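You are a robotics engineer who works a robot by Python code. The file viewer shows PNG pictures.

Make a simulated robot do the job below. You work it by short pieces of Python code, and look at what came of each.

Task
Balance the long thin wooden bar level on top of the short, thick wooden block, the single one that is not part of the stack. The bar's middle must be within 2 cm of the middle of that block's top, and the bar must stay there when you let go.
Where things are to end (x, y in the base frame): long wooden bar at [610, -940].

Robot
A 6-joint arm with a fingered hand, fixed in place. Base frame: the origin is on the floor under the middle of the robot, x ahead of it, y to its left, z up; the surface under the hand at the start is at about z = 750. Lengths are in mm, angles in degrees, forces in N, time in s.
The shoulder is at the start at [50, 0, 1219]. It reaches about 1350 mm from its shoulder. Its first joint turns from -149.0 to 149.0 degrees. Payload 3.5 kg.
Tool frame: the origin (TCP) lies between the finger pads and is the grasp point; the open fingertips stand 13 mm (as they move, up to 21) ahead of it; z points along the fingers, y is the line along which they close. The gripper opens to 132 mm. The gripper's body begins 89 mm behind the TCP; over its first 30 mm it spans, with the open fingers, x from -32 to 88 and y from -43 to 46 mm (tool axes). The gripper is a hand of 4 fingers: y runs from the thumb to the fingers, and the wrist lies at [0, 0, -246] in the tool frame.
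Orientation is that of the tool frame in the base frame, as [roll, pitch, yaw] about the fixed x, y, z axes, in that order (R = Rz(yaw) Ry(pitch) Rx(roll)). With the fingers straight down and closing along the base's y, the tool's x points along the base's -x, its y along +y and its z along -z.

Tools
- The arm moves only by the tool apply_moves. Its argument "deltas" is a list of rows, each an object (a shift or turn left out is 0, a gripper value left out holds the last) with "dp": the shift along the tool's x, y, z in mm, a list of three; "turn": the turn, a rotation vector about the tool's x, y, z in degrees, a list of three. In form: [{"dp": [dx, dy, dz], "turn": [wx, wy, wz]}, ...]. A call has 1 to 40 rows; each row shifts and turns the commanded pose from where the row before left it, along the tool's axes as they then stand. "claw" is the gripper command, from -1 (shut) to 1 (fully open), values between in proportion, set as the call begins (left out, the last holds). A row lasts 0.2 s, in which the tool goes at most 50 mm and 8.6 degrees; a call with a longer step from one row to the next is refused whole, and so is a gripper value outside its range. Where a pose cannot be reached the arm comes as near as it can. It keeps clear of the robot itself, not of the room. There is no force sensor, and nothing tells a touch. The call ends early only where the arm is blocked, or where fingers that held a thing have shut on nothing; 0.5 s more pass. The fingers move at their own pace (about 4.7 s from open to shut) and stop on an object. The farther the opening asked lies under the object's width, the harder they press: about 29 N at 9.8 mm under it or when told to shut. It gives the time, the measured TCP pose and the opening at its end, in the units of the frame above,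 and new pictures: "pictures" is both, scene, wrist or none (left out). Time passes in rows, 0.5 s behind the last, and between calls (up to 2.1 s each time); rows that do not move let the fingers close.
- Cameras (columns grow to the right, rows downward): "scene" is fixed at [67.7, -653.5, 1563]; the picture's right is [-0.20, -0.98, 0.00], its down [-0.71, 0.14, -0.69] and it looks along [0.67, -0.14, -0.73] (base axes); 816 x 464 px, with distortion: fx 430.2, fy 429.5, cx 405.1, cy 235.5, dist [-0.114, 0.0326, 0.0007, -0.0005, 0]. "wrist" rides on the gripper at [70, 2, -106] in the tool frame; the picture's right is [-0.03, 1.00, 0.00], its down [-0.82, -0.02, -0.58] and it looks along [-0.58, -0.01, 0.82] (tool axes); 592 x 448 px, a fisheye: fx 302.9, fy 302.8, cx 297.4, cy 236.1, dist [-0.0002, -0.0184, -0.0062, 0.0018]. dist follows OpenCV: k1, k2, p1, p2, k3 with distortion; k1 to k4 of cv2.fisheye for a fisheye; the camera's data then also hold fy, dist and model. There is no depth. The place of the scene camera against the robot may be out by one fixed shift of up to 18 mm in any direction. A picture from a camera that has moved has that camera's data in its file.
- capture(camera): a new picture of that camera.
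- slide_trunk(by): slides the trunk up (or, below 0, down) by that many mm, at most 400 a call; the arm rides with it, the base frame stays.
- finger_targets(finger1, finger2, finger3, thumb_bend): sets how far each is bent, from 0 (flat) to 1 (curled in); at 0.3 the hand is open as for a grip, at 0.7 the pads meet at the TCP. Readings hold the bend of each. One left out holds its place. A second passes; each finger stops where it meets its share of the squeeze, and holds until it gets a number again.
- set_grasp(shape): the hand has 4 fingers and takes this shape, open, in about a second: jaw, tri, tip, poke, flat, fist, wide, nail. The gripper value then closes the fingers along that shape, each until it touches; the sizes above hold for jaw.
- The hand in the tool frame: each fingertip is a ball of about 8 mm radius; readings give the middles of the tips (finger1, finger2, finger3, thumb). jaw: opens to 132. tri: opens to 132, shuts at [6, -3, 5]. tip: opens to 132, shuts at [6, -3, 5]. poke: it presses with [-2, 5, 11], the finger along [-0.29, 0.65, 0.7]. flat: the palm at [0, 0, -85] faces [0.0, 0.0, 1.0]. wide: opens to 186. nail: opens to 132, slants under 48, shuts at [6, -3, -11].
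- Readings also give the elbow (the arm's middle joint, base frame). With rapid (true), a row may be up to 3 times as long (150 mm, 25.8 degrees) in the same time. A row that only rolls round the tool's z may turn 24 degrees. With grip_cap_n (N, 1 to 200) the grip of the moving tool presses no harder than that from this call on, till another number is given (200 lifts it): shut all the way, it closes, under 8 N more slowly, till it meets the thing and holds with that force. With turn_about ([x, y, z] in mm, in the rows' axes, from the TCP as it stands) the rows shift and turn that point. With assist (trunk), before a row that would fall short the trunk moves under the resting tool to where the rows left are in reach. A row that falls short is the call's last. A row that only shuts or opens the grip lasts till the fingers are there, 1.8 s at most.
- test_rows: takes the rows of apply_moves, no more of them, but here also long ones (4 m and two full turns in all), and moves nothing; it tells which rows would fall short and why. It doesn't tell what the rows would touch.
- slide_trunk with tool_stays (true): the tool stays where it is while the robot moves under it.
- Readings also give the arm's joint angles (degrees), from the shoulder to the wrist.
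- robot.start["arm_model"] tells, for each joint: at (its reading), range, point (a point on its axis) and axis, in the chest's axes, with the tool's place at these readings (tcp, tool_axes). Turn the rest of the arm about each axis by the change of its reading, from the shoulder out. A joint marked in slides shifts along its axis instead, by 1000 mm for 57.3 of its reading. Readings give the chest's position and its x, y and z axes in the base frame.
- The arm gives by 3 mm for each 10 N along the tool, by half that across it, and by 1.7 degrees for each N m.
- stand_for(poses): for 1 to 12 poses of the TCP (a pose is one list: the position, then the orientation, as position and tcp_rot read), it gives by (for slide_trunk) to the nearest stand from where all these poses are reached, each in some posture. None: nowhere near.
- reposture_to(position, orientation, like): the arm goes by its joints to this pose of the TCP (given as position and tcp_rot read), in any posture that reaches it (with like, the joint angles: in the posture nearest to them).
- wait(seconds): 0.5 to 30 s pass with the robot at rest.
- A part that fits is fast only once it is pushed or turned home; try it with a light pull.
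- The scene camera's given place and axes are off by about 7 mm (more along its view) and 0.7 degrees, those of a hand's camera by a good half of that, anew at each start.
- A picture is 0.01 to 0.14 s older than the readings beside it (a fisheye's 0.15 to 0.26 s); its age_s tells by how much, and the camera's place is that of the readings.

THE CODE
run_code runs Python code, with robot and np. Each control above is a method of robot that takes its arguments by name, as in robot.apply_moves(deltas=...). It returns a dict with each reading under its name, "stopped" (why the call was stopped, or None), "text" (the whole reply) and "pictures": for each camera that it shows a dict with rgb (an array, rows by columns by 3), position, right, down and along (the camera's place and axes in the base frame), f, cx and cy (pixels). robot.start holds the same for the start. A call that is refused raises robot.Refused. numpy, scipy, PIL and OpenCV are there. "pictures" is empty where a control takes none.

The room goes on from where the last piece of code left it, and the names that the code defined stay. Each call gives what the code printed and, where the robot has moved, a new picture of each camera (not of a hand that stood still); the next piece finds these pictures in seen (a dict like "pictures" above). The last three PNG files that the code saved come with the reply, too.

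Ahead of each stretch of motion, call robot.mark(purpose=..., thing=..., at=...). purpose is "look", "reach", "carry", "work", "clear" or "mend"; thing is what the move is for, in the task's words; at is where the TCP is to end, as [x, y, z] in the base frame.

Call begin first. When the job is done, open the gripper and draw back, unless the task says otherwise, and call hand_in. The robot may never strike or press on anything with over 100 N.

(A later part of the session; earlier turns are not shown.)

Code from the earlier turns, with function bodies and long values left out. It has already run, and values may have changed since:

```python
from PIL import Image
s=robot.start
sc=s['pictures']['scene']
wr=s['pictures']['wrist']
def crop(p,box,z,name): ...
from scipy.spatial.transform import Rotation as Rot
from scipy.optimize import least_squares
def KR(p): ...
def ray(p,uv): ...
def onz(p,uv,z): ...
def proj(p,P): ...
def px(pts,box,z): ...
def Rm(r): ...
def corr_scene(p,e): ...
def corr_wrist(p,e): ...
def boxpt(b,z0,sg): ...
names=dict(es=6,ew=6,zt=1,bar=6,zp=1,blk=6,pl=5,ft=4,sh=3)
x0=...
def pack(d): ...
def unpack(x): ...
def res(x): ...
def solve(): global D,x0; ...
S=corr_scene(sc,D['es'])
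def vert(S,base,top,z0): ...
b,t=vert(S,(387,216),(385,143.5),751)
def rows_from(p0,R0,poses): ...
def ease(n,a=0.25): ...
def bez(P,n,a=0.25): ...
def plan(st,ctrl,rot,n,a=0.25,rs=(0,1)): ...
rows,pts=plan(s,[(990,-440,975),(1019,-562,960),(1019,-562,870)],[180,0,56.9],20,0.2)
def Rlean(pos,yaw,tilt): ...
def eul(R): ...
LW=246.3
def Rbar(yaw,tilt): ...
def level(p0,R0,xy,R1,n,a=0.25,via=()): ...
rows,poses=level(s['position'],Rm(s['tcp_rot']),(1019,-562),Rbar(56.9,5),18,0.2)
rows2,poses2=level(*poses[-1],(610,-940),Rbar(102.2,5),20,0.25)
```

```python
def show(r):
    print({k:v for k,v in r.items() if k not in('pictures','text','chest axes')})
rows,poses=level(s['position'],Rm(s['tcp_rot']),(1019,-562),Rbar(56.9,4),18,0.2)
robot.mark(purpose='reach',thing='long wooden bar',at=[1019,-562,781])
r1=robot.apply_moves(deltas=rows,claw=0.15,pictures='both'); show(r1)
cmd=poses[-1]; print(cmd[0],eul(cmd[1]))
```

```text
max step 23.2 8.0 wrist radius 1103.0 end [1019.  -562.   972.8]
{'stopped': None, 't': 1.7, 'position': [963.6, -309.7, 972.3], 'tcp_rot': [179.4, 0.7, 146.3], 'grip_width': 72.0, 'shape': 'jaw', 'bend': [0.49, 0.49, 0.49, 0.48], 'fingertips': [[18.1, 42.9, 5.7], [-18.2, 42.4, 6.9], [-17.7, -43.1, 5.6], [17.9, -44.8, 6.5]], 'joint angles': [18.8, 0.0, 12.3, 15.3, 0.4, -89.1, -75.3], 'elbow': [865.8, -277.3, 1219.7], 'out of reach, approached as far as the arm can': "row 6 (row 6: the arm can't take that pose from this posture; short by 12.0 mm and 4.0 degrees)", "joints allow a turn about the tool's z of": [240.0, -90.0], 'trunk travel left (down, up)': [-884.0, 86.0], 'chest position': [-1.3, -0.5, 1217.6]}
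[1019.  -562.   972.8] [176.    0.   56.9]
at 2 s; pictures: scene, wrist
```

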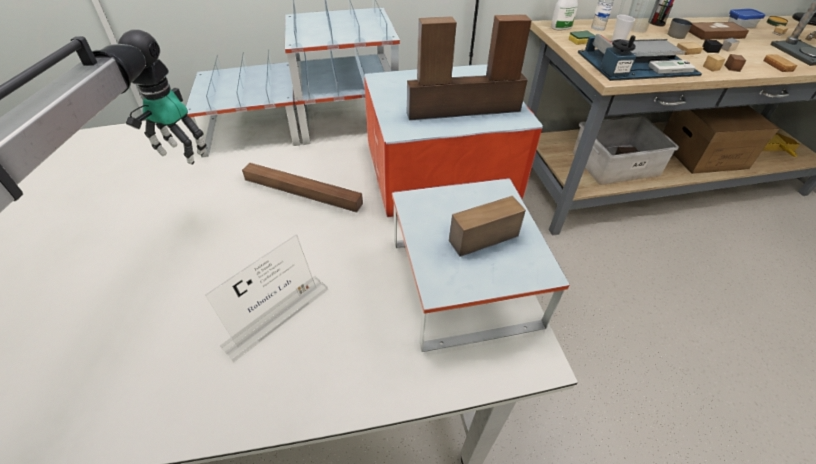

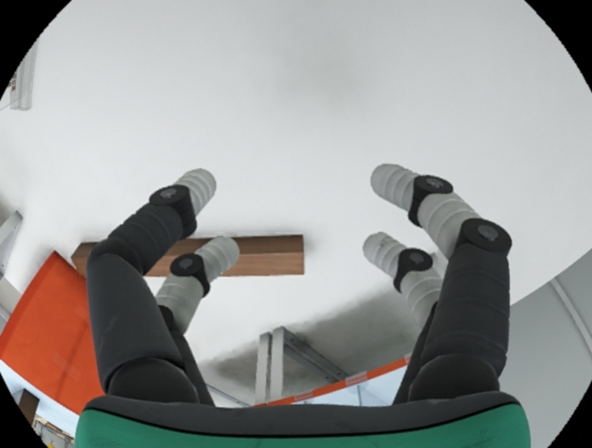

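```python
print(r1['text'])
p1s=seen['scene']; p1w=seen['wrist']
T=lambda rows: robot.test_rows(deltas=rows)['text'].split('\n')[0][:150]
for dz in (-6,-4,-3,-2,-1,-0.5,0.5,1,2,3,4,6):
    print(dz,T([{'dp':[0,-20,dz]}]+[{'dp':[0,-20,0]}]*4))
for n in (14,14,16,18,20,24,28,34):
    for tilt in (3.5,4,4.5):
        rows,poses=level(r1['position'],Rm(r1['tcp_rot']),(1019,-562),Rbar(56.9,tilt),n,0.2)
        print(n,tilt,T(rows))
```

```text
t: 1.7
position: [963.6, -309.7, 972.3]
tcp_rot: [179.4, 0.7, 146.3]
grip_width: 72.0
shape: jaw
bend: [0.49, 0.49, 0.49, 0.48]
fingertips: [[18.1, 42.9, 5.7], [-18.2, 42.4, 6.9], [-17.7, -43.1, 5.6], [17.9, -44.8, 6.5]]
joint angles: [18.8, 0.0, 12.3, 15.3, 0.4, -89.1, -75.3]
elbow: [865.8, -277.3, 1219.7]
out of reach, approached as far as the arm can: row 6 (row 6: the arm can't take that pose from this posture; short by 12.0 mm and 4.0 degrees)
joints allow a turn about the tool's z of: [240.0, -90.0]
trunk travel left (down, up): [-884.0, 86.0]
chest position: [-1.3, -0.5, 1217.6]
chest axes: [[1.0, -0.0001, 0.0], [0.0001, 1.0, 0.0001], [0.0, -0.0001, 1.0]]
-6 would fall short: row 1 (row 1: the arm can't take that pose from this posture; short by 18.0 mm and 0.0 degrees; no clear posture reaches the last po
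-4 would fall short: row 1 (row 1: the arm can't take that pose from this posture; short by 12.0 mm and 0.0 degrees; no clear posture reaches the last po
-3 would fall short: row 1 (row 1: the arm can't take that pose from this posture; short by 11.0 mm and 0.0 degrees; no clear posture reaches the last po
-2 would fall short: row 1 (row 1: the arm can't take that pose from this posture; short by 11.0 mm and 0.0 degrees; no clear posture reaches the last po
-1 every row is in reach
-0.5 every row is in reach
0.5 every row is in reach
1 every row is in reach
2 every row is in reach
3 would fall short: row 5 (row 5: the arm can't take that pose from this posture; short by 19.0 mm and 0.0 degrees; no clear posture reaches the last po
4 would fall short: row 1 (row 1: the arm can't take that pose from this posture; short by 11.0 mm and 0.0 degrees; no clear posture reaches the last po
6 would fall short: row 1 (row 1: the arm can't take that pose from this posture; short by 16.0 mm and 0.0 degrees; no clear posture reaches the last po
max step 21.8 7.4 wrist radius 1105.2 end [1019.  -562.   972.7]
14 3.5 would fall short: row 13 (row 13: joint 2 at its end (1 is at the shoulder); short by 16.0 mm and 6.0 degrees; no clear posture reaches the last pose 
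max step 21.8 7.4 wrist radius 1103.0 end [1019.  -562.   972.9]
14 4 would fall short: row 13 (row 13: joint 2 at its end (1 is at the shoulder); short by 16.0 mm and 6.0 degrees; no clear posture reaches the last pose 
max step 21.9 7.4 wrist radius 1100.9 end [1019. -562.  973.]
14 4.5 would fall short: row 12 (row 12: the arm is stretched; short by 11.0 mm and 4.0 degrees; no clear posture reaches the last pose from here; with assis
max step 21.8 7.4 wrist radius 1105.2 end [1019.  -562.   972.7]
14 3.5 would fall short: row 13 (row 13: joint 2 at its end (1 is at the shoulder); short by 16.0 mm and 6.0 degrees; no clear posture reaches the last pose 
max step 21.8 7.4 wrist radius 1103.0 end [1019.  -562.   972.9]
14 4 would fall short: row 13 (row 13: joint 2 at its end (1 is at the shoulder); short by 16.0 mm and 6.0 degrees; no clear posture reaches the last pose 
max step 21.9 7.4 wrist radius 1100.9 end [1019. -562.  973.]
14 4.5 would fall short: row 12 (row 12: the arm is stretched; short by 11.0 mm and 4.0 degrees; no clear posture reaches the last pose from here; with assis
max step 19.1 6.5 wrist radius 1105.2 end [1019.  -562.   972.7]
16 3.5 would fall short: row 13 (row 13: the arm is stretched; short by 19.0 mm and 7.0 degrees; no clear posture reaches the last pose from here; with assis
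max step 19.1 6.5 wrist radius 1103.0 end [1019.  -562.   972.9]
16 4 would fall short: row 13 (row 13: the arm is stretched; short by 19.0 mm and 7.0 degrees; no clear posture reaches the last pose from here; with assis
max step 19.2 6.5 wrist radius 1100.9 end [1019. -562.  973.]
16 4.5 would fall short: row 12 (row 12: the arm is stretched; short by 10.0 mm and 3.0 degrees; no clear posture reaches the last pose from here; with assis
max step 17.0 5.8 wrist radius 1105.2 end [1019.  -562.   972.7]
18 3.5 would fall short: row 13 (row 13: the arm is stretched; short by 17.0 mm and 6.0 degrees; no clear posture reaches the last pose from here; with assis
max step 17.0 5.8 wrist radius 1103.0 end [1019.  -562.   972.9]
18 4 would fall short: row 12 (row 12: the arm is stretched; short by 9.0 mm and 3.0 degrees; no clear posture reaches the last pose from here; with assist
max step 17.1 5.8 wrist radius 1100.9 end [1019. -562.  973.]
18 4.5 would fall short: row 12 (row 12: the arm is stretched; short by 9.0 mm and 3.0 degrees; no clear posture reaches the last pose from here; with assist
max step 15.3 5.2 wrist radius 1105.2 end [1019.  -562.   972.7]
20 3.5 would fall short: row 13 (row 13: the arm can't take that pose from this posture; short by 15.0 mm and 5.0 degrees; no clear posture reaches the last 
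max step 15.3 5.2 wrist radius 1103.0 end [1019.  -562.   972.9]
20 4 would fall short: row 12 (row 12: the arm can't take that pose from this posture; short by 8.0 mm and 3.0 degrees; no clear posture reaches the last p
max step 15.4 5.2 wrist radius 1100.9 end [1019. -562.  973.]
20 4.5 would fall short: row 12 (row 12: the arm can't take that pose from this posture; short by 8.0 mm and 3.0 degrees; no clear posture reaches the last p
max step 12.7 4.4 wrist radius 1105.2 end [1019.  -562.   972.7]
24 3.5 would fall short: row 12 (row 12: the arm can't take that pose from this posture; short by 13.0 mm and 4.0 degrees; no clear posture reaches the last 
max step 12.8 4.4 wrist radius 1103.0 end [1019.  -562.   972.9]
24 4 would fall short: row 12 (row 12: the arm can't take that pose from this posture; short by 7.0 mm and 2.0 degrees; no clear posture reaches the last p
max step 12.8 4.4 wrist radius 1100.9 end [1019. -562.  973.]
24 4.5 would fall short: row 12 (row 12: the arm can't take that pose from this posture; short by 7.0 mm and 2.0 degrees; no clear posture reaches the last p
max step 10.9 3.7 wrist radius 1105.2 end [1019.  -562.   972.7]
28 3.5 would fall short: row 12 (row 12: the arm can't take that pose from this posture; short by 12.0 mm and 4.0 degrees; no clear posture reaches the last 
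max step 11.0 3.7 wrist radius 1103.0 end [1019.  -562.   972.9]
28 4 would fall short: row 12 (row 12: the arm can't take that pose from this posture; short by 12.0 mm and 4.0 degrees; no clear posture reaches the last 
max step 11.0 3.7 wrist radius 1100.9 end [1019. -562.  973.]
28 4.5 would fall short: row 12 (row 12: the arm can't take that pose from this posture; short by 12.0 mm and 4.0 degrees; no clear posture reaches the last 
max step 9.0 3.1 wrist radius 1105.2 end [1019.  -562.   972.7]
34 3.5 would fall short: row 10 (row 10: the arm can't take that pose from this posture; short by 9.0 mm and 3.0 degrees; no clear posture reaches the last p
max step 9.0 3.1 wrist radius 1103.0 end [1019.  -562.   972.9]
34 4 would fall short: row 10 (row 10: the arm can't take that pose from this posture; short by 9.0 mm and 3.0 degrees; no clear posture reaches the last p
max step 9.1 3.1 wrist radius 1100.9 end [1019. -562.  973.]
34 4.5 would fall short: row 10 (row 10: the arm can't take that pose from this posture; short by 8.0 mm and 3.0 degrees; no clear posture reaches the last p
at 2 s; pictures: scene, wrist
```

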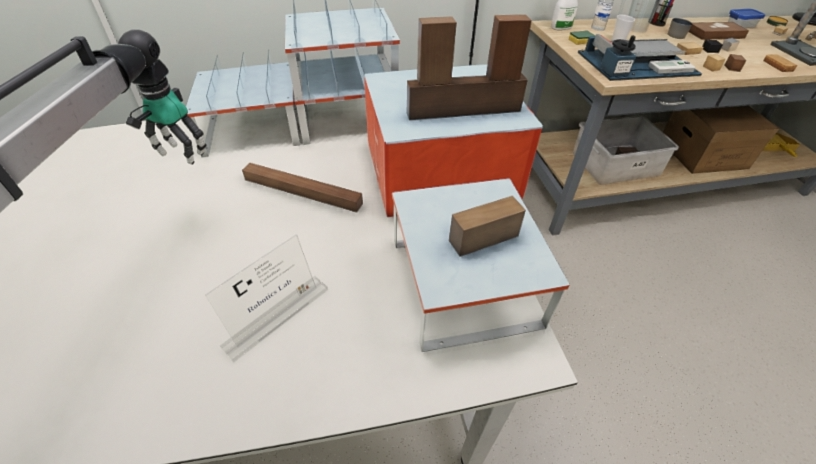

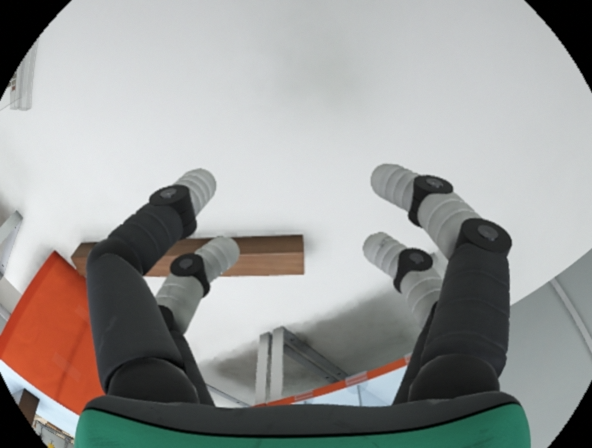

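```python
crop(p1w,(230,215,330,295),10,'a.png')
crop(p1w,(0,190,120,310),8,'b.png')
crop(p1s,(130,100,220,180),10,'c.png')
W=corr_wrist(p1w,D['ew'])
allc=[(a,b,c) for a in(1,-1) for b in (1,-1) for c in (0,1)]
for c,u in zip(allc,proj(W,boxpt(D['bar'],D['zt'][0],allc))): print(c,u)
tips1=np.array(r1['position'])+np.array(r1['fingertips'])@Rm(r1['tcp_rot']).T
print((proj(S,tips1)-[130,100]+.5)*10)
print({k:v for k,v in p1w.items() if k!='rgb'})
```

```text
(1, 1, 0) [302.3 234.7]
(1, 1, 1) [303.1 251.9]
(1, -1, 0) [302.9 255.6]
(1, -1, 1) [303.7 273.4]
(-1, 1, 0) [ 80.6 242.7]
(-1, 1, 1) [ 70.2 256.7]
(-1, -1, 0) [ 89.  259.7]
(-1, -1, 1) [ 79.5 274. ]
[[327.8 520.3]
 [438.1 439.6]
 [704.8 514.9]
 [608.9 607.3]]
{'position': array([ 903.6, -270.7, 1077.5]), 'right': array([0.6, 0.8, 0. ]), 'down': array([ 0.7, -0.5,  0.6]), 'along': array([ 0.5, -0.3, -0.8]), 'f': 302.9, 'cx': 297.4, 'cy': 236.1, 'fy': 302.8, 'dist': array([-0., -0., -0.,  0.]), 'model': 'fisheye', 'age_s': 0.186}
at 2 s; pictures: a.png, b.png, c.png
```

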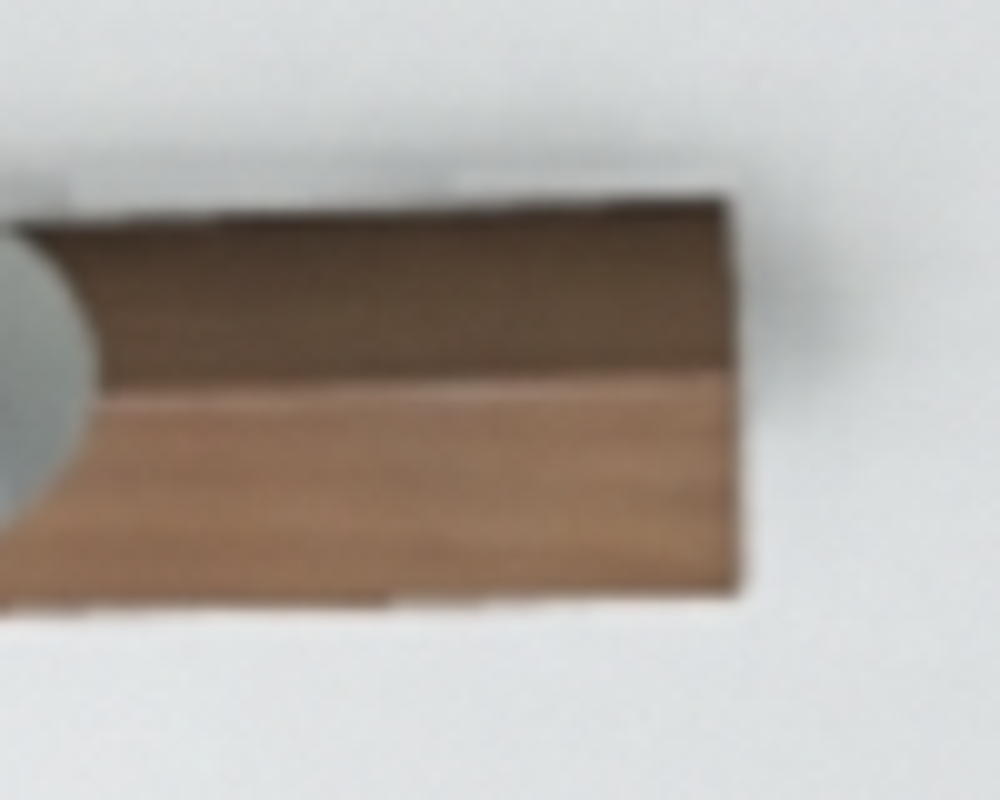

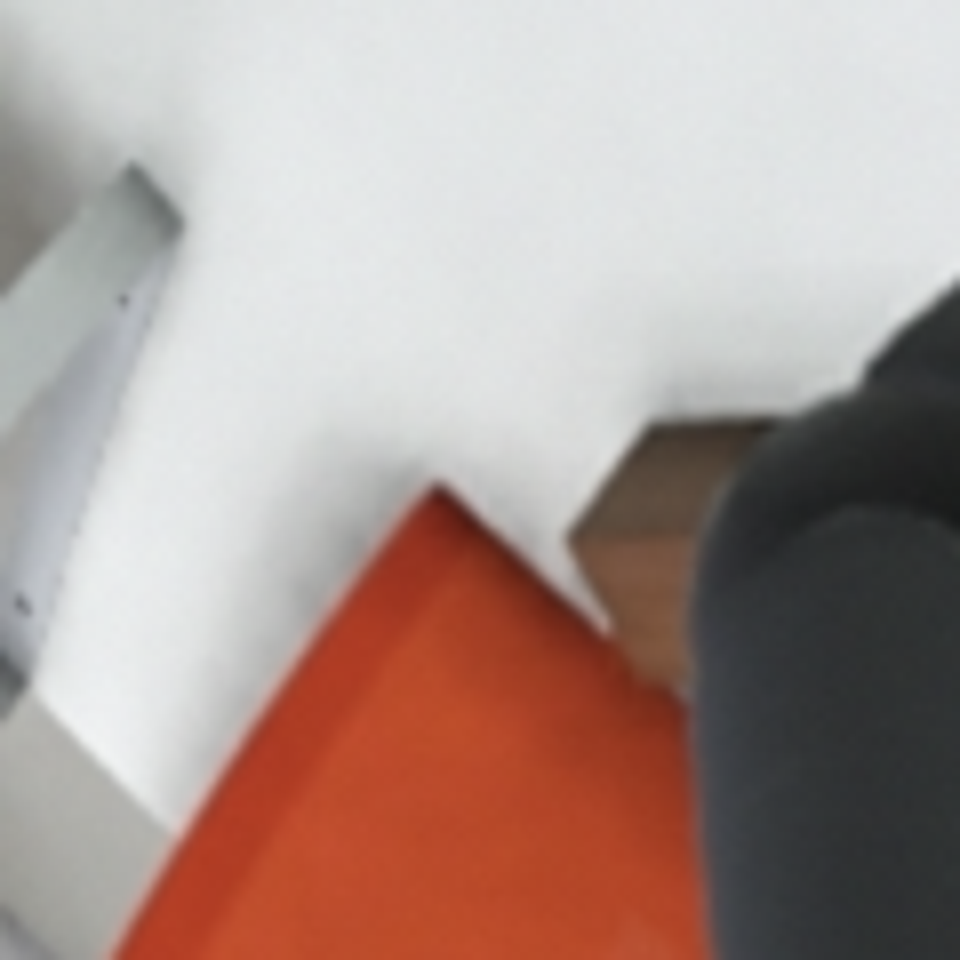

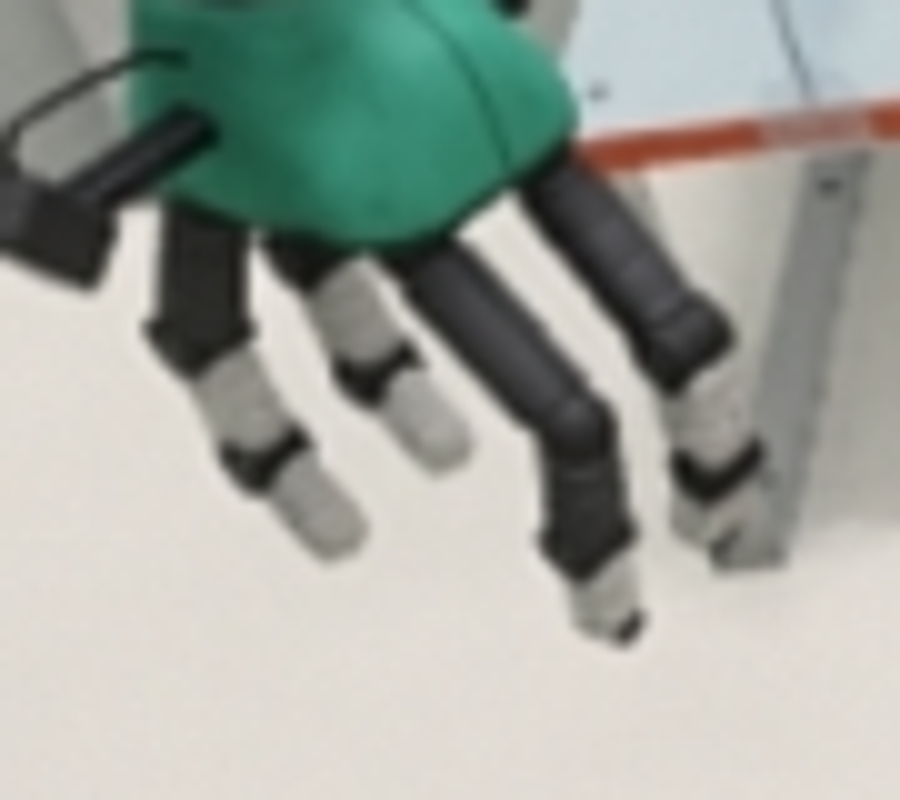

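```python
AM=s['arm_model']
def fk(q,cz):
    p=np.array(AM['tcp'],float);R=np.array(AM['tool_axes'],float).T
    for i in range(6,-1,-1):
        d=np.radians(q[i]-AM['at'][i]);ax=np.array(AM['axis'][i],float)
        if AM['slides'][i]: p=p+ax*d*1000
        else:
            Q=Rot.from_rotvec(ax*d).as_matrix();o=np.array(AM['point'][i]);p=o+Q@(p-o);R=Q@R
    return p+[0,0,cz],R
def ik(xy,R,q0):
    def full(v): return [v[0],0,v[1],v[1],v[2],v[3],v[4]]
    def f(v):
        p,Q=fk(full(v),0); return np.r_[p[:2]-xy,200*Rot.from_matrix(Q.T@R).as_rotvec()]
    o=least_squares(f,q0); return np.array(full(o.x))
print(fk(r1['joint angles'],1219)[0])
Rg=Rbar(56.9,4)
q=ik(np.array([1019,-562]),Rg,[30,17,0,-86,3]); print(q,fk(q,1218.7)[0])
robot.mark(purpose='reach',thing='long wooden bar',at=[1019,-562,777])
try:
    r2=robot.reposture_to(position=[1019,-562,972.8],orientation=eul(Rg).tolist(),like=q.tolist()); show(r2)
except robot.Refused as e: print('refused',e)
```

```text
[ 964.6 -309.6  972.7]
[ 30.1   0.   17.8  17.8  -0.2 -86.    3. ] [1019. -562.  973.]
{'stopped': None, 't': 4.0, 'position': [1019.3, -562.5, 972.7], 'tcp_rot': [176.1, -0.1, 56.7], 'grip_width': 75.9, 'shape': 'jaw', 'bend': [0.47, 0.47, 0.47, 0.47], 'fingertips': [[18.2, 45.1, 5.2], [-17.5, 45.1, 4.7], [-17.8, -44.4, 5.3], [17.9, -44.9, 3.8]], 'joint angles': [30.1, 0.0, 17.5, 18.2, -0.2, -86.1, 3.3], 'elbow': [919.7, -501.6, 1219.3], 'trunk travel left (down, up)': [-884.0, 86.0], 'chest position': [-1.2, -0.4, 1217.6]}
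at 4 s; pictures: scene, wrist
```

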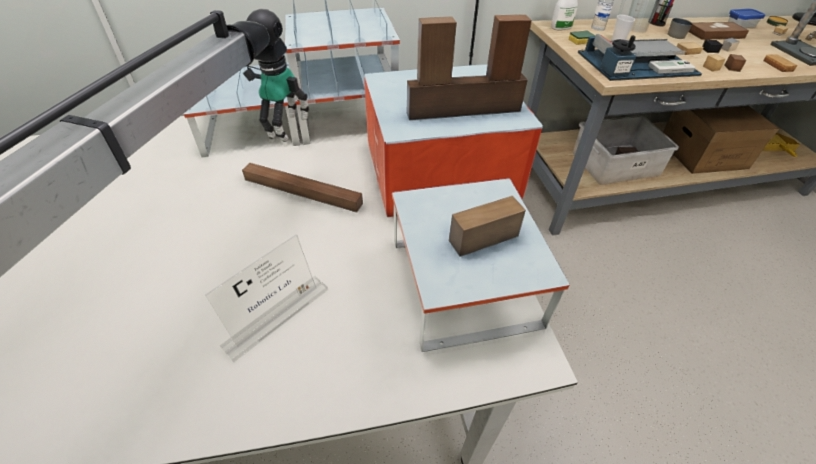

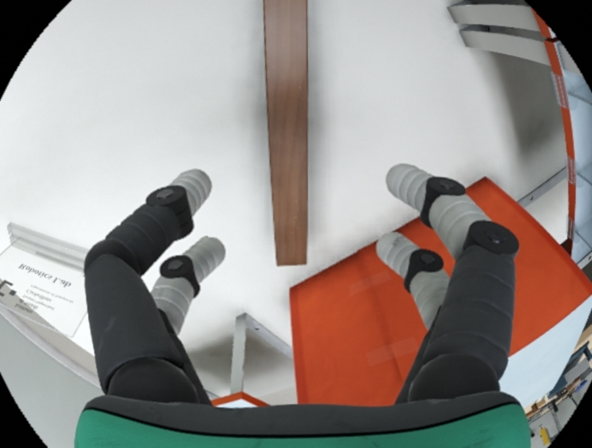

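```python
p2s=seen['scene']; p2w=seen['wrist']
W=corr_wrist(p2w,D['ew'])
for c,u in zip(allc,proj(W,boxpt(D['bar'],D['zt'][0],allc))): print(c,u)
print('platform corner',proj(W,boxpt(np.r_[D['pl'],0],D['zp'][0],[(1,1,0)])))
crop(p2w,(255,225,335,305),10,'a.png')
crop(p2w,(190,300,310,420),8,'b.png')
g=p2w['rgb'].astype(float)[:,:,2]
for y in (10,60,110,160,210,255):
    row=g[y-1:y+2,245:325].mean(0); th=(np.median(row[:10])*0.9+np.median(row[38:55]))/2
    i=np.where(row<th)[0]; a,b=i[0],i[-1]
    xl=245+a-(th-row[a])/(row[a-1]-row[a]); xr=245+b+(th-row[b])/(row[b+1]-row[b])
    P=onz(W,[(xl,y),(xr,y)],787.7); a=np.radians(56.9); u=np.array([np.cos(a),np.sin(a)]); v=np.array([-u[1],u[0]])
    print(y,round(xl,1),round(xr,1),(P[:,:2]-r2['position'][:2])@u,(P[:,:2]-r2['position'][:2])@v)
```

```text
(1, 1, 0) [258.  -43.7]
(1, 1, 1) [256.1 -53.9]
(1, -1, 0) [294.3 -45.3]
(1, -1, 1) [296.8 -55.6]
(-1, 1, 0) [276.  248.4]
(-1, 1, 1) [276.5 265.8]
(-1, -1, 0) [302.7 246.7]
(-1, -1, 1) [305.1 263.9]
platform corner [[242.1 401.1]]
10 262.3 307.6 [111.5 109.9] [ 15.1 -25.6]
60 263.7 308.5 [61.6 59.7] [ 16.  -25.2]
110 265.8 307.8 [12.   9.9] [ 16.9 -23.6]
160 268.6 308.0 [-40.8 -43.2] [ 17.6 -23. ]
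210 272.2 307.8 [-100.6 -103.4] [ 17.9 -22. ]
255 275.3 306.5 [-165.1 -168.4] [ 18.9 -19.9]
at 4 s; pictures: a.png, b.png
```

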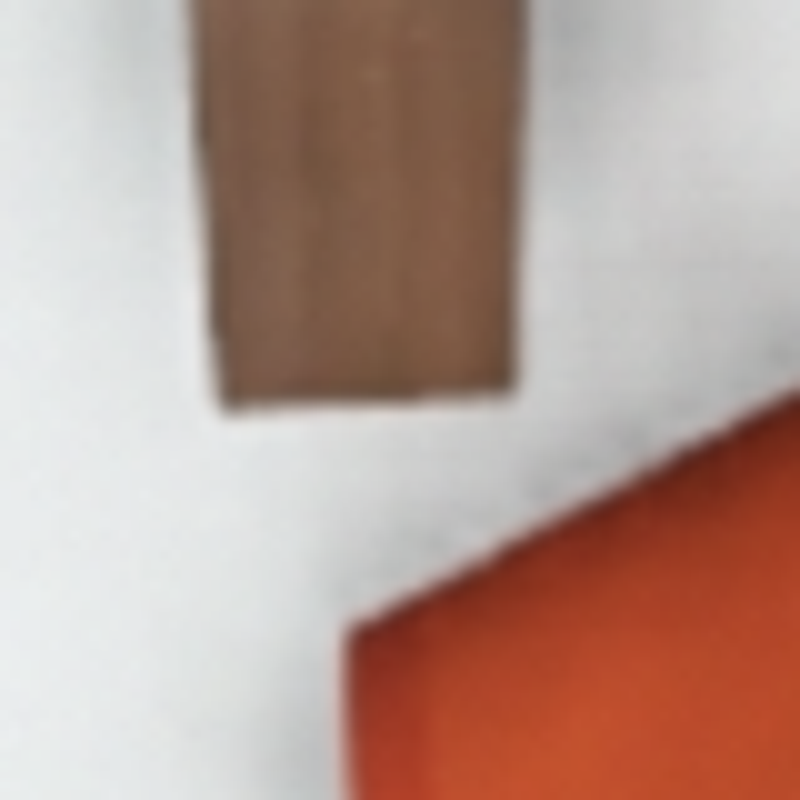

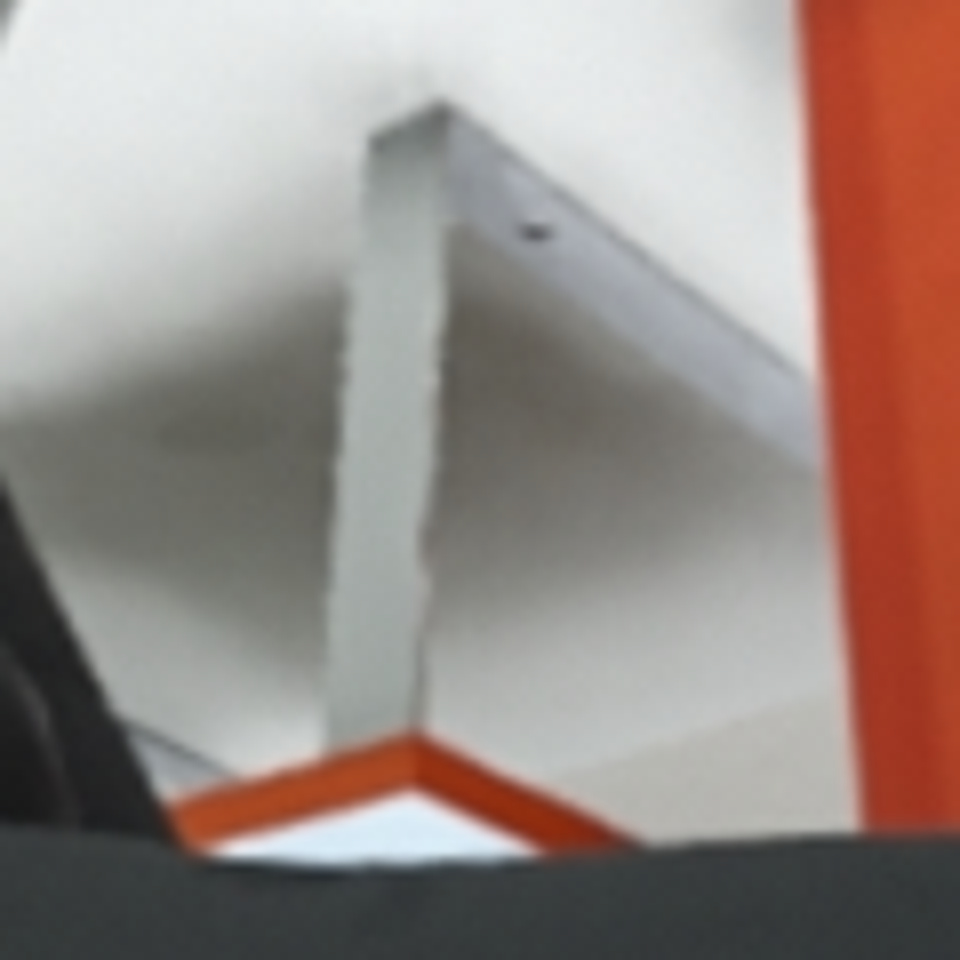

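```python
o1=np.r_[px([(728,196),(738,371),(742,596)],(230,215),10),px([(650,421),(566,540),(640,680)],(0,190),8)]
c1=[(1,1,0),(1,1,1),(1,-1,1),(-1,1,0),(-1,1,1),(-1,-1,1)]
o2=px([(221,413),(517,397)],(255,225),10)
tipS1=px([(332,525),(440,438),(706,518),(608,608)],(130,100),10)
edgesL=[(262.7,10),(264.1,60),(266.2,110),(269,160),(272.6,210)]; edgesR=[(307.2,10),(308.1,60),(307.4,110),(307.6,160),(307.4,210)]
names['rb']=2; x0['rb']=[872,-783]
names['pf']=4; x0['pf']=[755,-785,778,-785]
def ex1(d):
    S=corr_scene(sc,d['es']);W1=corr_wrist(p1w,d['ew']);W2=corr_wrist(p2w,d['ew']);zt=d['zt'][0];b=d['bar']
    r=[(proj(W1,boxpt(b,zt,c1))-o1).ravel()/0.8,(proj(W2,boxpt(b,zt,[(-1,1,1),(-1,-1,1)]))-o2).ravel()/0.8,(proj(S,tips1)-tipS1).ravel()/1.0]
    a=np.radians(b[2]);v=np.array([-np.sin(a),np.cos(a)])
    r+=[((onz(W2,edgesL,zt+b[5])[:,:2]-b[:2])@v-b[4]/2)/1.2,((onz(W2,edgesR,zt+b[5])[:,:2]-b[:2])@v+b[4]/2)/1.2]
    r+=[(proj(W2,boxpt(np.r_[d['pl'],0],d['zp'][0],[(1,1,0)]))-px([(412,787)],(190,300),8)).ravel()/0.8]
    P=np.r_[d['rb'],zt]
    r+=[(proj(W2,P)-px([(342,634)],(255,225),10)).ravel()/0.8,(proj(W1,P)-px([(438,480)],(0,190),8)).ravel()/0.8,(proj(S,P)-px([(35,259)],(380,165),5)).ravel()/0.6]
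    F=np.c_[d['pf'].reshape(2,2),[zt,zt]]
    r+=[(proj(W2,F)-px([(370,138),(443,99)],(190,300),8)).ravel()/0.8,(proj(W1,F)-px([(133,162),(184,222)],(0,190),8)).ravel()/0.8,(proj(S,F[0])-px([(81,413)],(380,165),5)).ravel()/0.6]
    return r
extra=[ex1]; o=solve(); print(o.fun)
print('block top',D['zp']+D['blk'][5])
```

```text
es [-12.3    0.92  -9.61  -0.59   0.47  -0.48] +- [4.39 5.27 4.29 0.16 0.23 0.27]
ew [-3.21  0.21 -5.09  0.26 -0.5  -0.09] +- [1.23 1.22 1.49 0.19 0.17 0.19]
zt [748.12] +- [2.17]
bar [1021.63 -564.34   56.51  368.87   39.22   37.77] +- [0.89 0.97 0.24 1.83 0.59 0.83]
zp [909.61] +- [1.78]
blk [ 606.63 -941.42  -78.1   138.05   46.81   73.04] +- [3.04 2.51 0.45 1.22 0.95 1.16]
pl [ 620.55 -922.84   -0.46  319.65  283.44] +- [2.81 2.38 0.29 1.86 2.04]
ft [1253.26 -252.9  1252.55 -274.49] +- [2.66 1.69 2.61 1.68]
sh [1256.08 -250.26  903.68] +- [6.6  1.62 3.62]
rb [ 870.78 -783.4 ] +- [1.65 1.92]
pf [ 757.56 -785.96  778.98 -785.02] +- [1.94 1.89 2.02 2.23]
cost 23.115353501079223 135
[-1.   0.1 -0.8 -1.   0.8 -0.8 -1.1  0.1 -1.7  0.7 -1.4 -0.3 -0.4  0.3
  0.2 -0.3  0.8  0.1  0.  -0.2 -0.2  0.1  0.3  0.2 -0.4 -0.   0.4  0.
  0.7  0.4 -0.5  0.1 -0.6 -0.7  0.1  1.8 -0.6  0.3  0.5 -0.   0.2  0.7
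 -0.9  0.3  0.2 -0.3 -0.8 -0.4  0.1  0.6  0.4 -0.  -0.2  1.1  0.1 -0.4
 -0.4 -0.6 -0.  -0.4  0.1 -0.7  0.5 -0.4  0.9  0.4 -0.3 -0.2  0.1  0.1
  1.1 -0.2  0.6 -0.2 -0.5 -0.   0.5 -0.2  0.3 -0.  -0.2 -0.4 -0.2  0.1
  0.9  0.1  1.  -0.   0.9 -0.4 -0.3 -0.4 -0.9  0.2  0.1  0.4 -0.9  1.1
 -1.3 -0.5 -0.3 -0.4  0.3 -0.2 -0.3  0.1 -0.1 -0.5 -0.2  0.1  0.3  0.1
 -1.5 -1.6 -0.6 -0.5 -0.2  1.   0.9  0.2  0.1 -0.1 -0.3 -0.2 -0.1  0.8
  0.4  0.6  0.1 -0.2 -0.7  0.2 -0.8 -0.5 -0. ]
block top [982.7]
at 4 s; pictures: none, as the robot has not moved
```

```python
robot.mark(purpose='reach',thing='long wooden bar',at=[1019,-562,772])
r3=robot.slide_trunk(by=-200.5); show(r3)
```

```text
{'stopped': 'the arm was blocked; the commanded pose is now the measured one', 't': 6.8, 'position': [1018.9, -561.6, 791.7], 'tcp_rot': [170.4, 0.1, 56.9], 'grip_width': 77.1, 'shape': 'jaw', 'bend': [0.46, 0.46, 0.47, 0.47], 'fingertips': [[18.0, 48.4, 3.2], [-17.6, 47.7, 4.1], [-17.4, -46.2, 5.3], [17.9, -44.9, 3.8]], 'joint angles': [30.0, 0.0, 16.9, 17.6, -0.6, -80.6, 3.3], 'elbow': [900.1, -491.3, 1033.1], 'trunk travel left (down, up)': [-697.0, 273.0], 'chest position': [-2.7, 1.4, 1031.3]}
at 7 s; pictures: scene, wrist
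```

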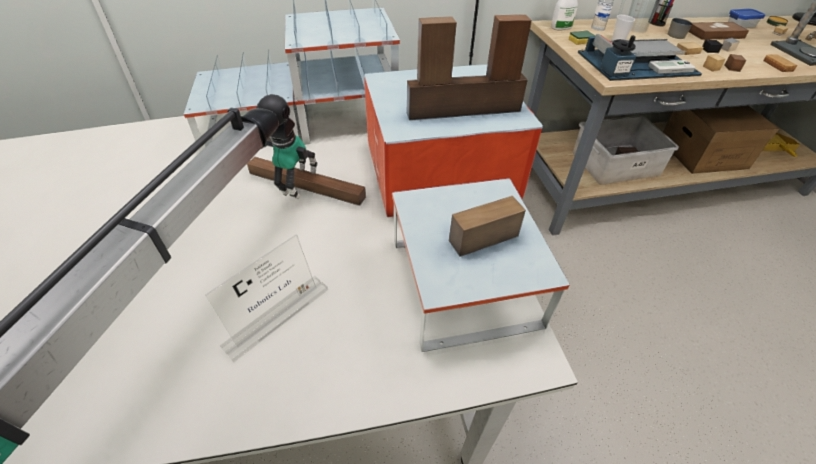

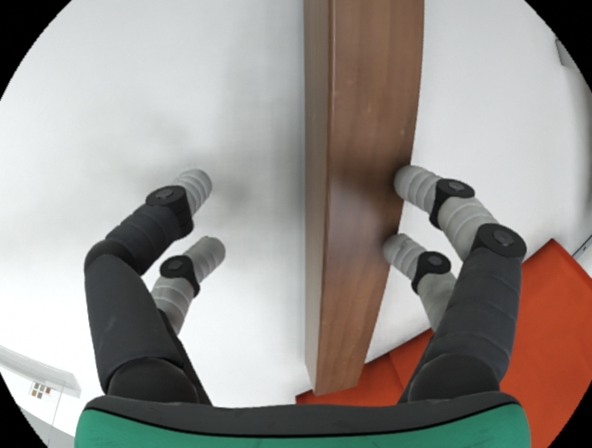

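```python
print(r3['text'])
p3s=seen['scene']; p3w=seen['wrist']
c=robot.capture(camera='wrist'); print(c['text']); 
with np.printoptions(precision=4):
    print({k:v for k,v in p3w.items() if k in('position','right','down','along')})
    print({k:v for k,v in p2w.items() if k in('position','right','down','along')})
def tool_from_cam(p):
    R0=Rm(s['tcp_rot']); C0=KR(wr)[1].T; Ct=R0.T@C0; ot=R0.T@(wr['position']-s['position'])
    R=KR(p)[1].T@Ct.T; return p['position']-R@ot,R
for p in (p2w,p3w,c['pictures']['wrist']):
    t,R=tool_from_cam(p); print(t,eul(R))
crop(p3s,(230,85,390,225),7,'a.png')
crop(p3w,(0,0,592,448),2,'b.png')
d=np.abs(p3s['rgb'].astype(int)-p2s['rgb'].astype(int)).clip(0,80)*3
Image.fromarray(d.astype(np.uint8)).resize((1632,928)).save('c.png')
```

```text
t: 6.8
position: [1018.9, -561.6, 791.7]
tcp_rot: [170.4, 0.1, 56.9]
grip_width: 77.1
shape: jaw
bend: [0.46, 0.46, 0.47, 0.47]
fingertips: [[18.0, 48.4, 3.2], [-17.6, 47.7, 4.1], [-17.4, -46.2, 5.3], [17.9, -44.9, 3.8]]
joint angles: [30.0, 0.0, 16.9, 17.6, -0.6, -80.6, 3.3]
elbow: [900.1, -491.3, 1033.1]
trunk travel left (down, up): [-697.0, 273.0]
chest position: [-2.7, 1.4, 1031.3]
chest axes: [[1.0, 0.0, 0.0026], [0.0, 1.0, -0.0015], [-0.0026, 0.0015, 1.0]]
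stopped: the arm was blocked; the commanded pose is now the measured one
taken
{'position': array([1043.3, -495.7,  896.6]), 'right': array([ 0.8111, -0.5612,  0.1646]), 'down': array([-0.5435, -0.6192,  0.5668]), 'along': array([-0.2162, -0.5491, -0.8072])}
{'position': array([1053.2, -502.5, 1078.6]), 'right': array([ 0.8195, -0.569 ,  0.069 ]), 'down': array([-0.4989, -0.6489,  0.5745]), 'along': array([-0.2821, -0.5052, -0.8156])}
[1019.5 -564.   972.1] [176.1   0.1  56.7]
[1018.2 -562.9  791.2] [170.6   0.1  56.8]
[1018.2 -562.9  791.2] [170.6   0.1  56.8]
at 7 s; pictures: a.png, b.png, c.png
```

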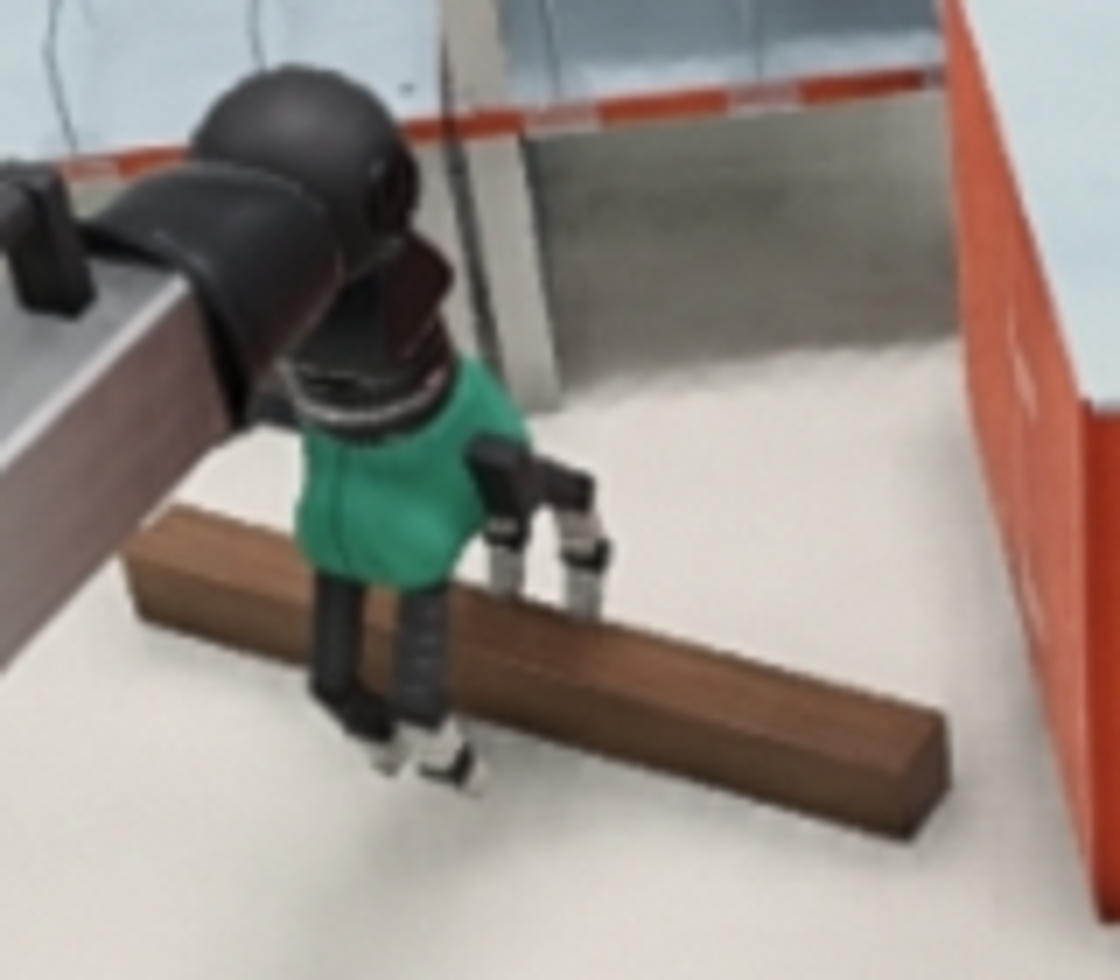

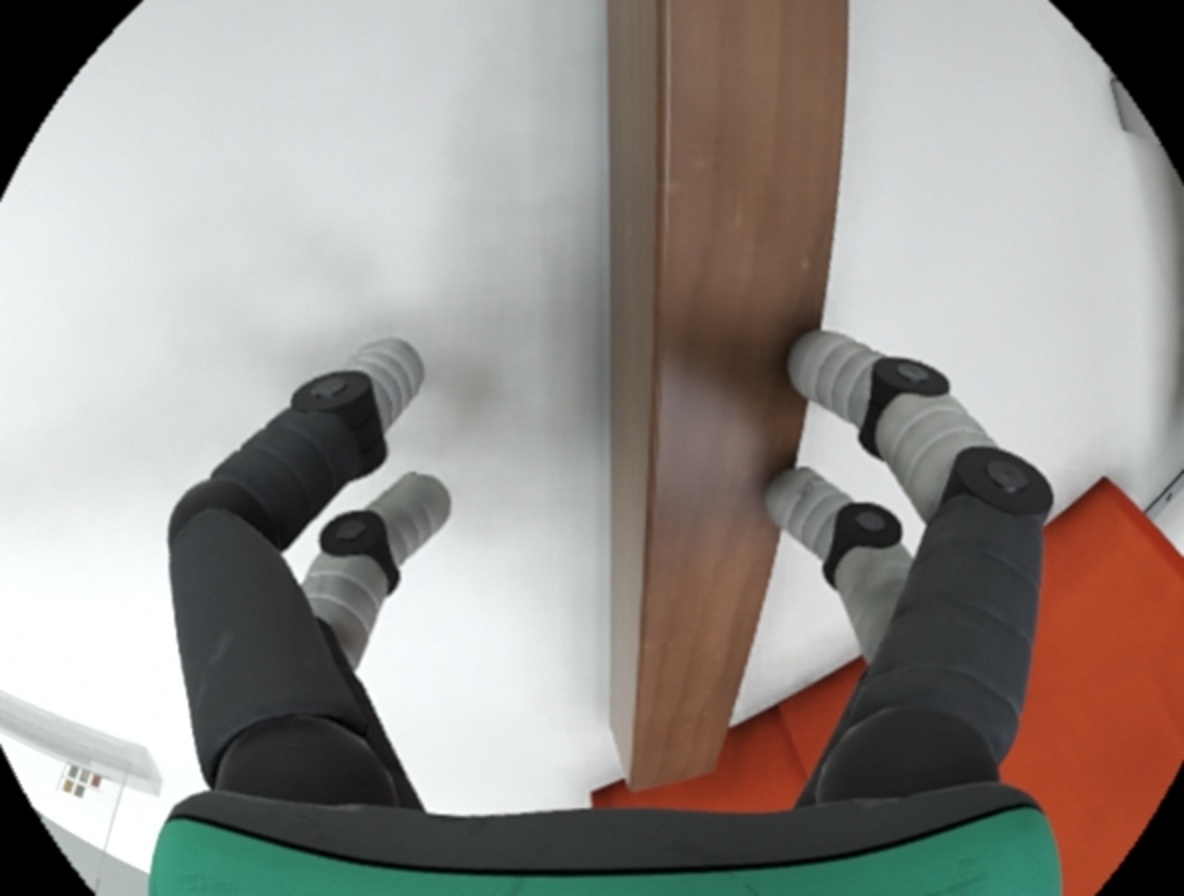

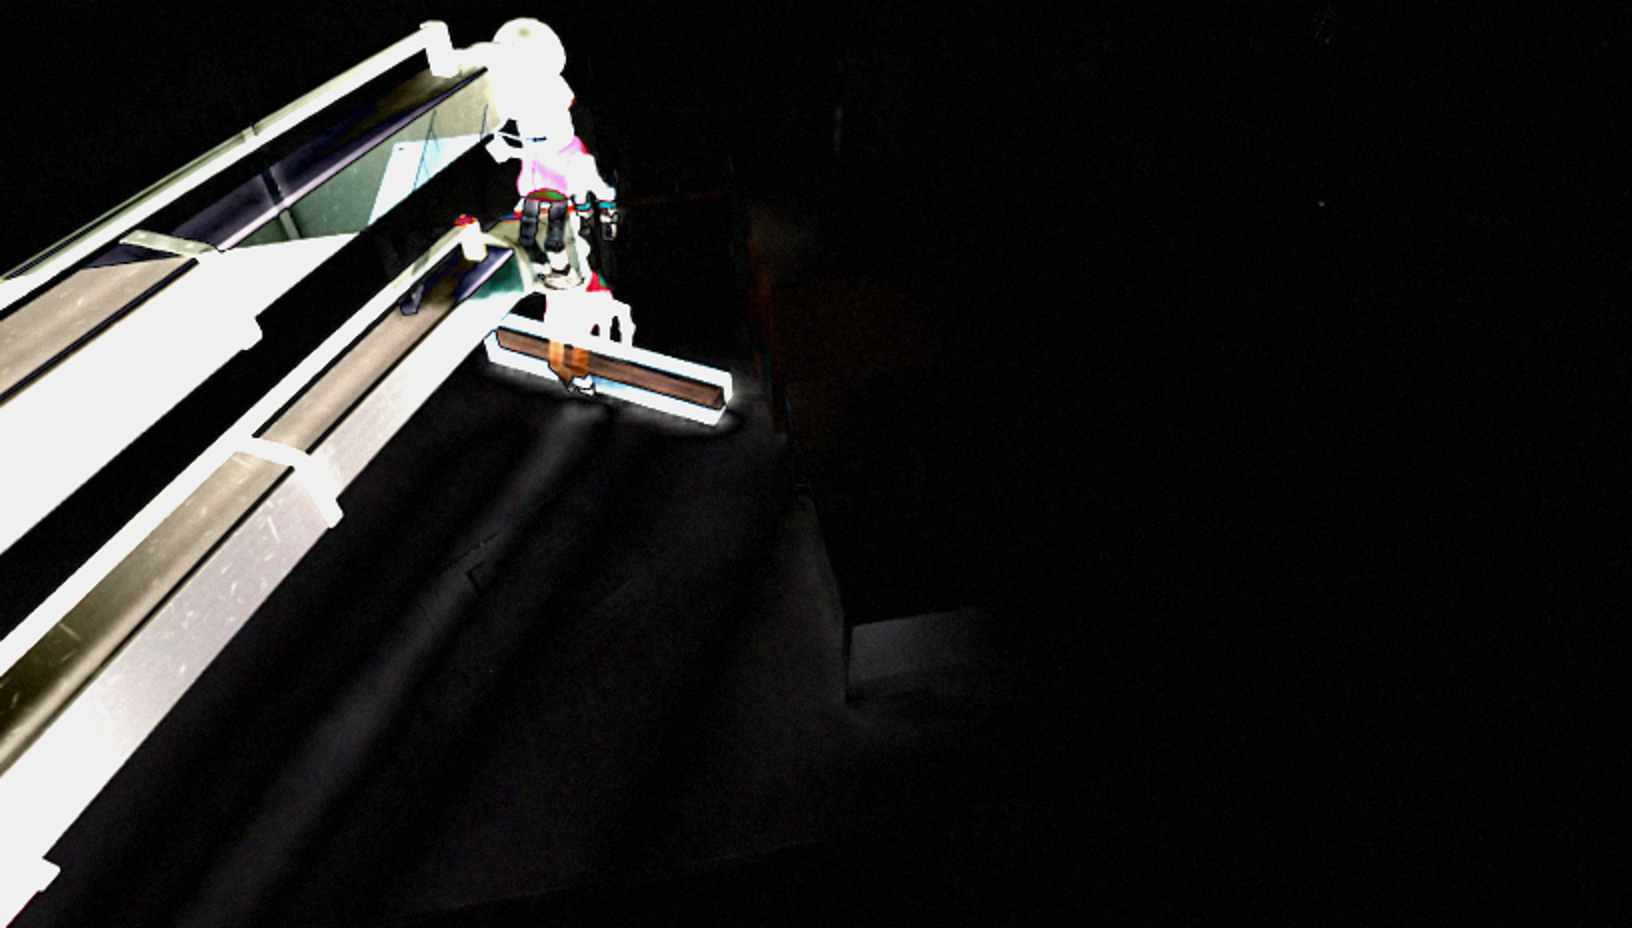

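```python
S=corr_scene(sc,D['es']); W=corr_wrist(p3w,D['ew'])
o3=px([(176,502),(120,555),(900,762),(943,714),(138,618),(908,840),(953,784)],(230,85),7)
cs=[(1,-1,1),(1,1,1),(-1,1,1),(-1,-1,1),(1,1,0),(-1,1,0),(-1,-1,0)]
f=least_squares(lambda v:(proj(S,boxpt(np.r_[v,D['bar'][3:]],D['zt'][0],cs))-o3).ravel(),D['bar'][:3]); print(f.x,f.fun, f.x-D['bar'][:3])
print(onz(W,px([(632,790),(716,770),(664,10),(848,10)],(0,0),2),786))
robot.mark(purpose='mend',thing='long wooden bar',at=[1019,-562,812])
r4=robot.slide_trunk(by=22); print(r4['text'])
```

```text
[1048.9 -575.8   56.1] [-0.4 -0.5 -0.3 -0.6  0.2  1.2  0.4 -0.7  0.2  0.4  0.   0.3 -0.2 -0.4] [ 27.3 -11.5  -0.4]
[[ 924.6 -727.   786. ]
 [ 959.3 -746.   786. ]
 [1079.1 -494.4  786. ]
 [1115.1 -510.8  786. ]]
t: 7.7
position: [1021.3, -562.3, 808.6]
tcp_rot: [173.1, 0.1, 56.9]
grip_width: 76.3
shape: jaw
bend: [0.47, 0.47, 0.47, 0.47]
fingertips: [[18.1, 44.9, 5.9], [-18.3, 44.5, 5.9], [-17.4, -46.2, 5.3], [17.9, -44.9, 3.8]]
joint angles: [30.0, 0.0, 17.2, 17.9, -0.5, -83.1, 3.2]
elbow: [912.1, -496.7, 1053.7]
trunk travel left (down, up): [-719.0, 251.0]
chest position: [-1.3, -0.5, 1053.2]
chest axes: [[1.0, 0.0, 0.0001], [0.0, 1.0, 0.0], [-0.0001, 0.0, 1.0]]
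at 8 s; pictures: scene, wrist
```

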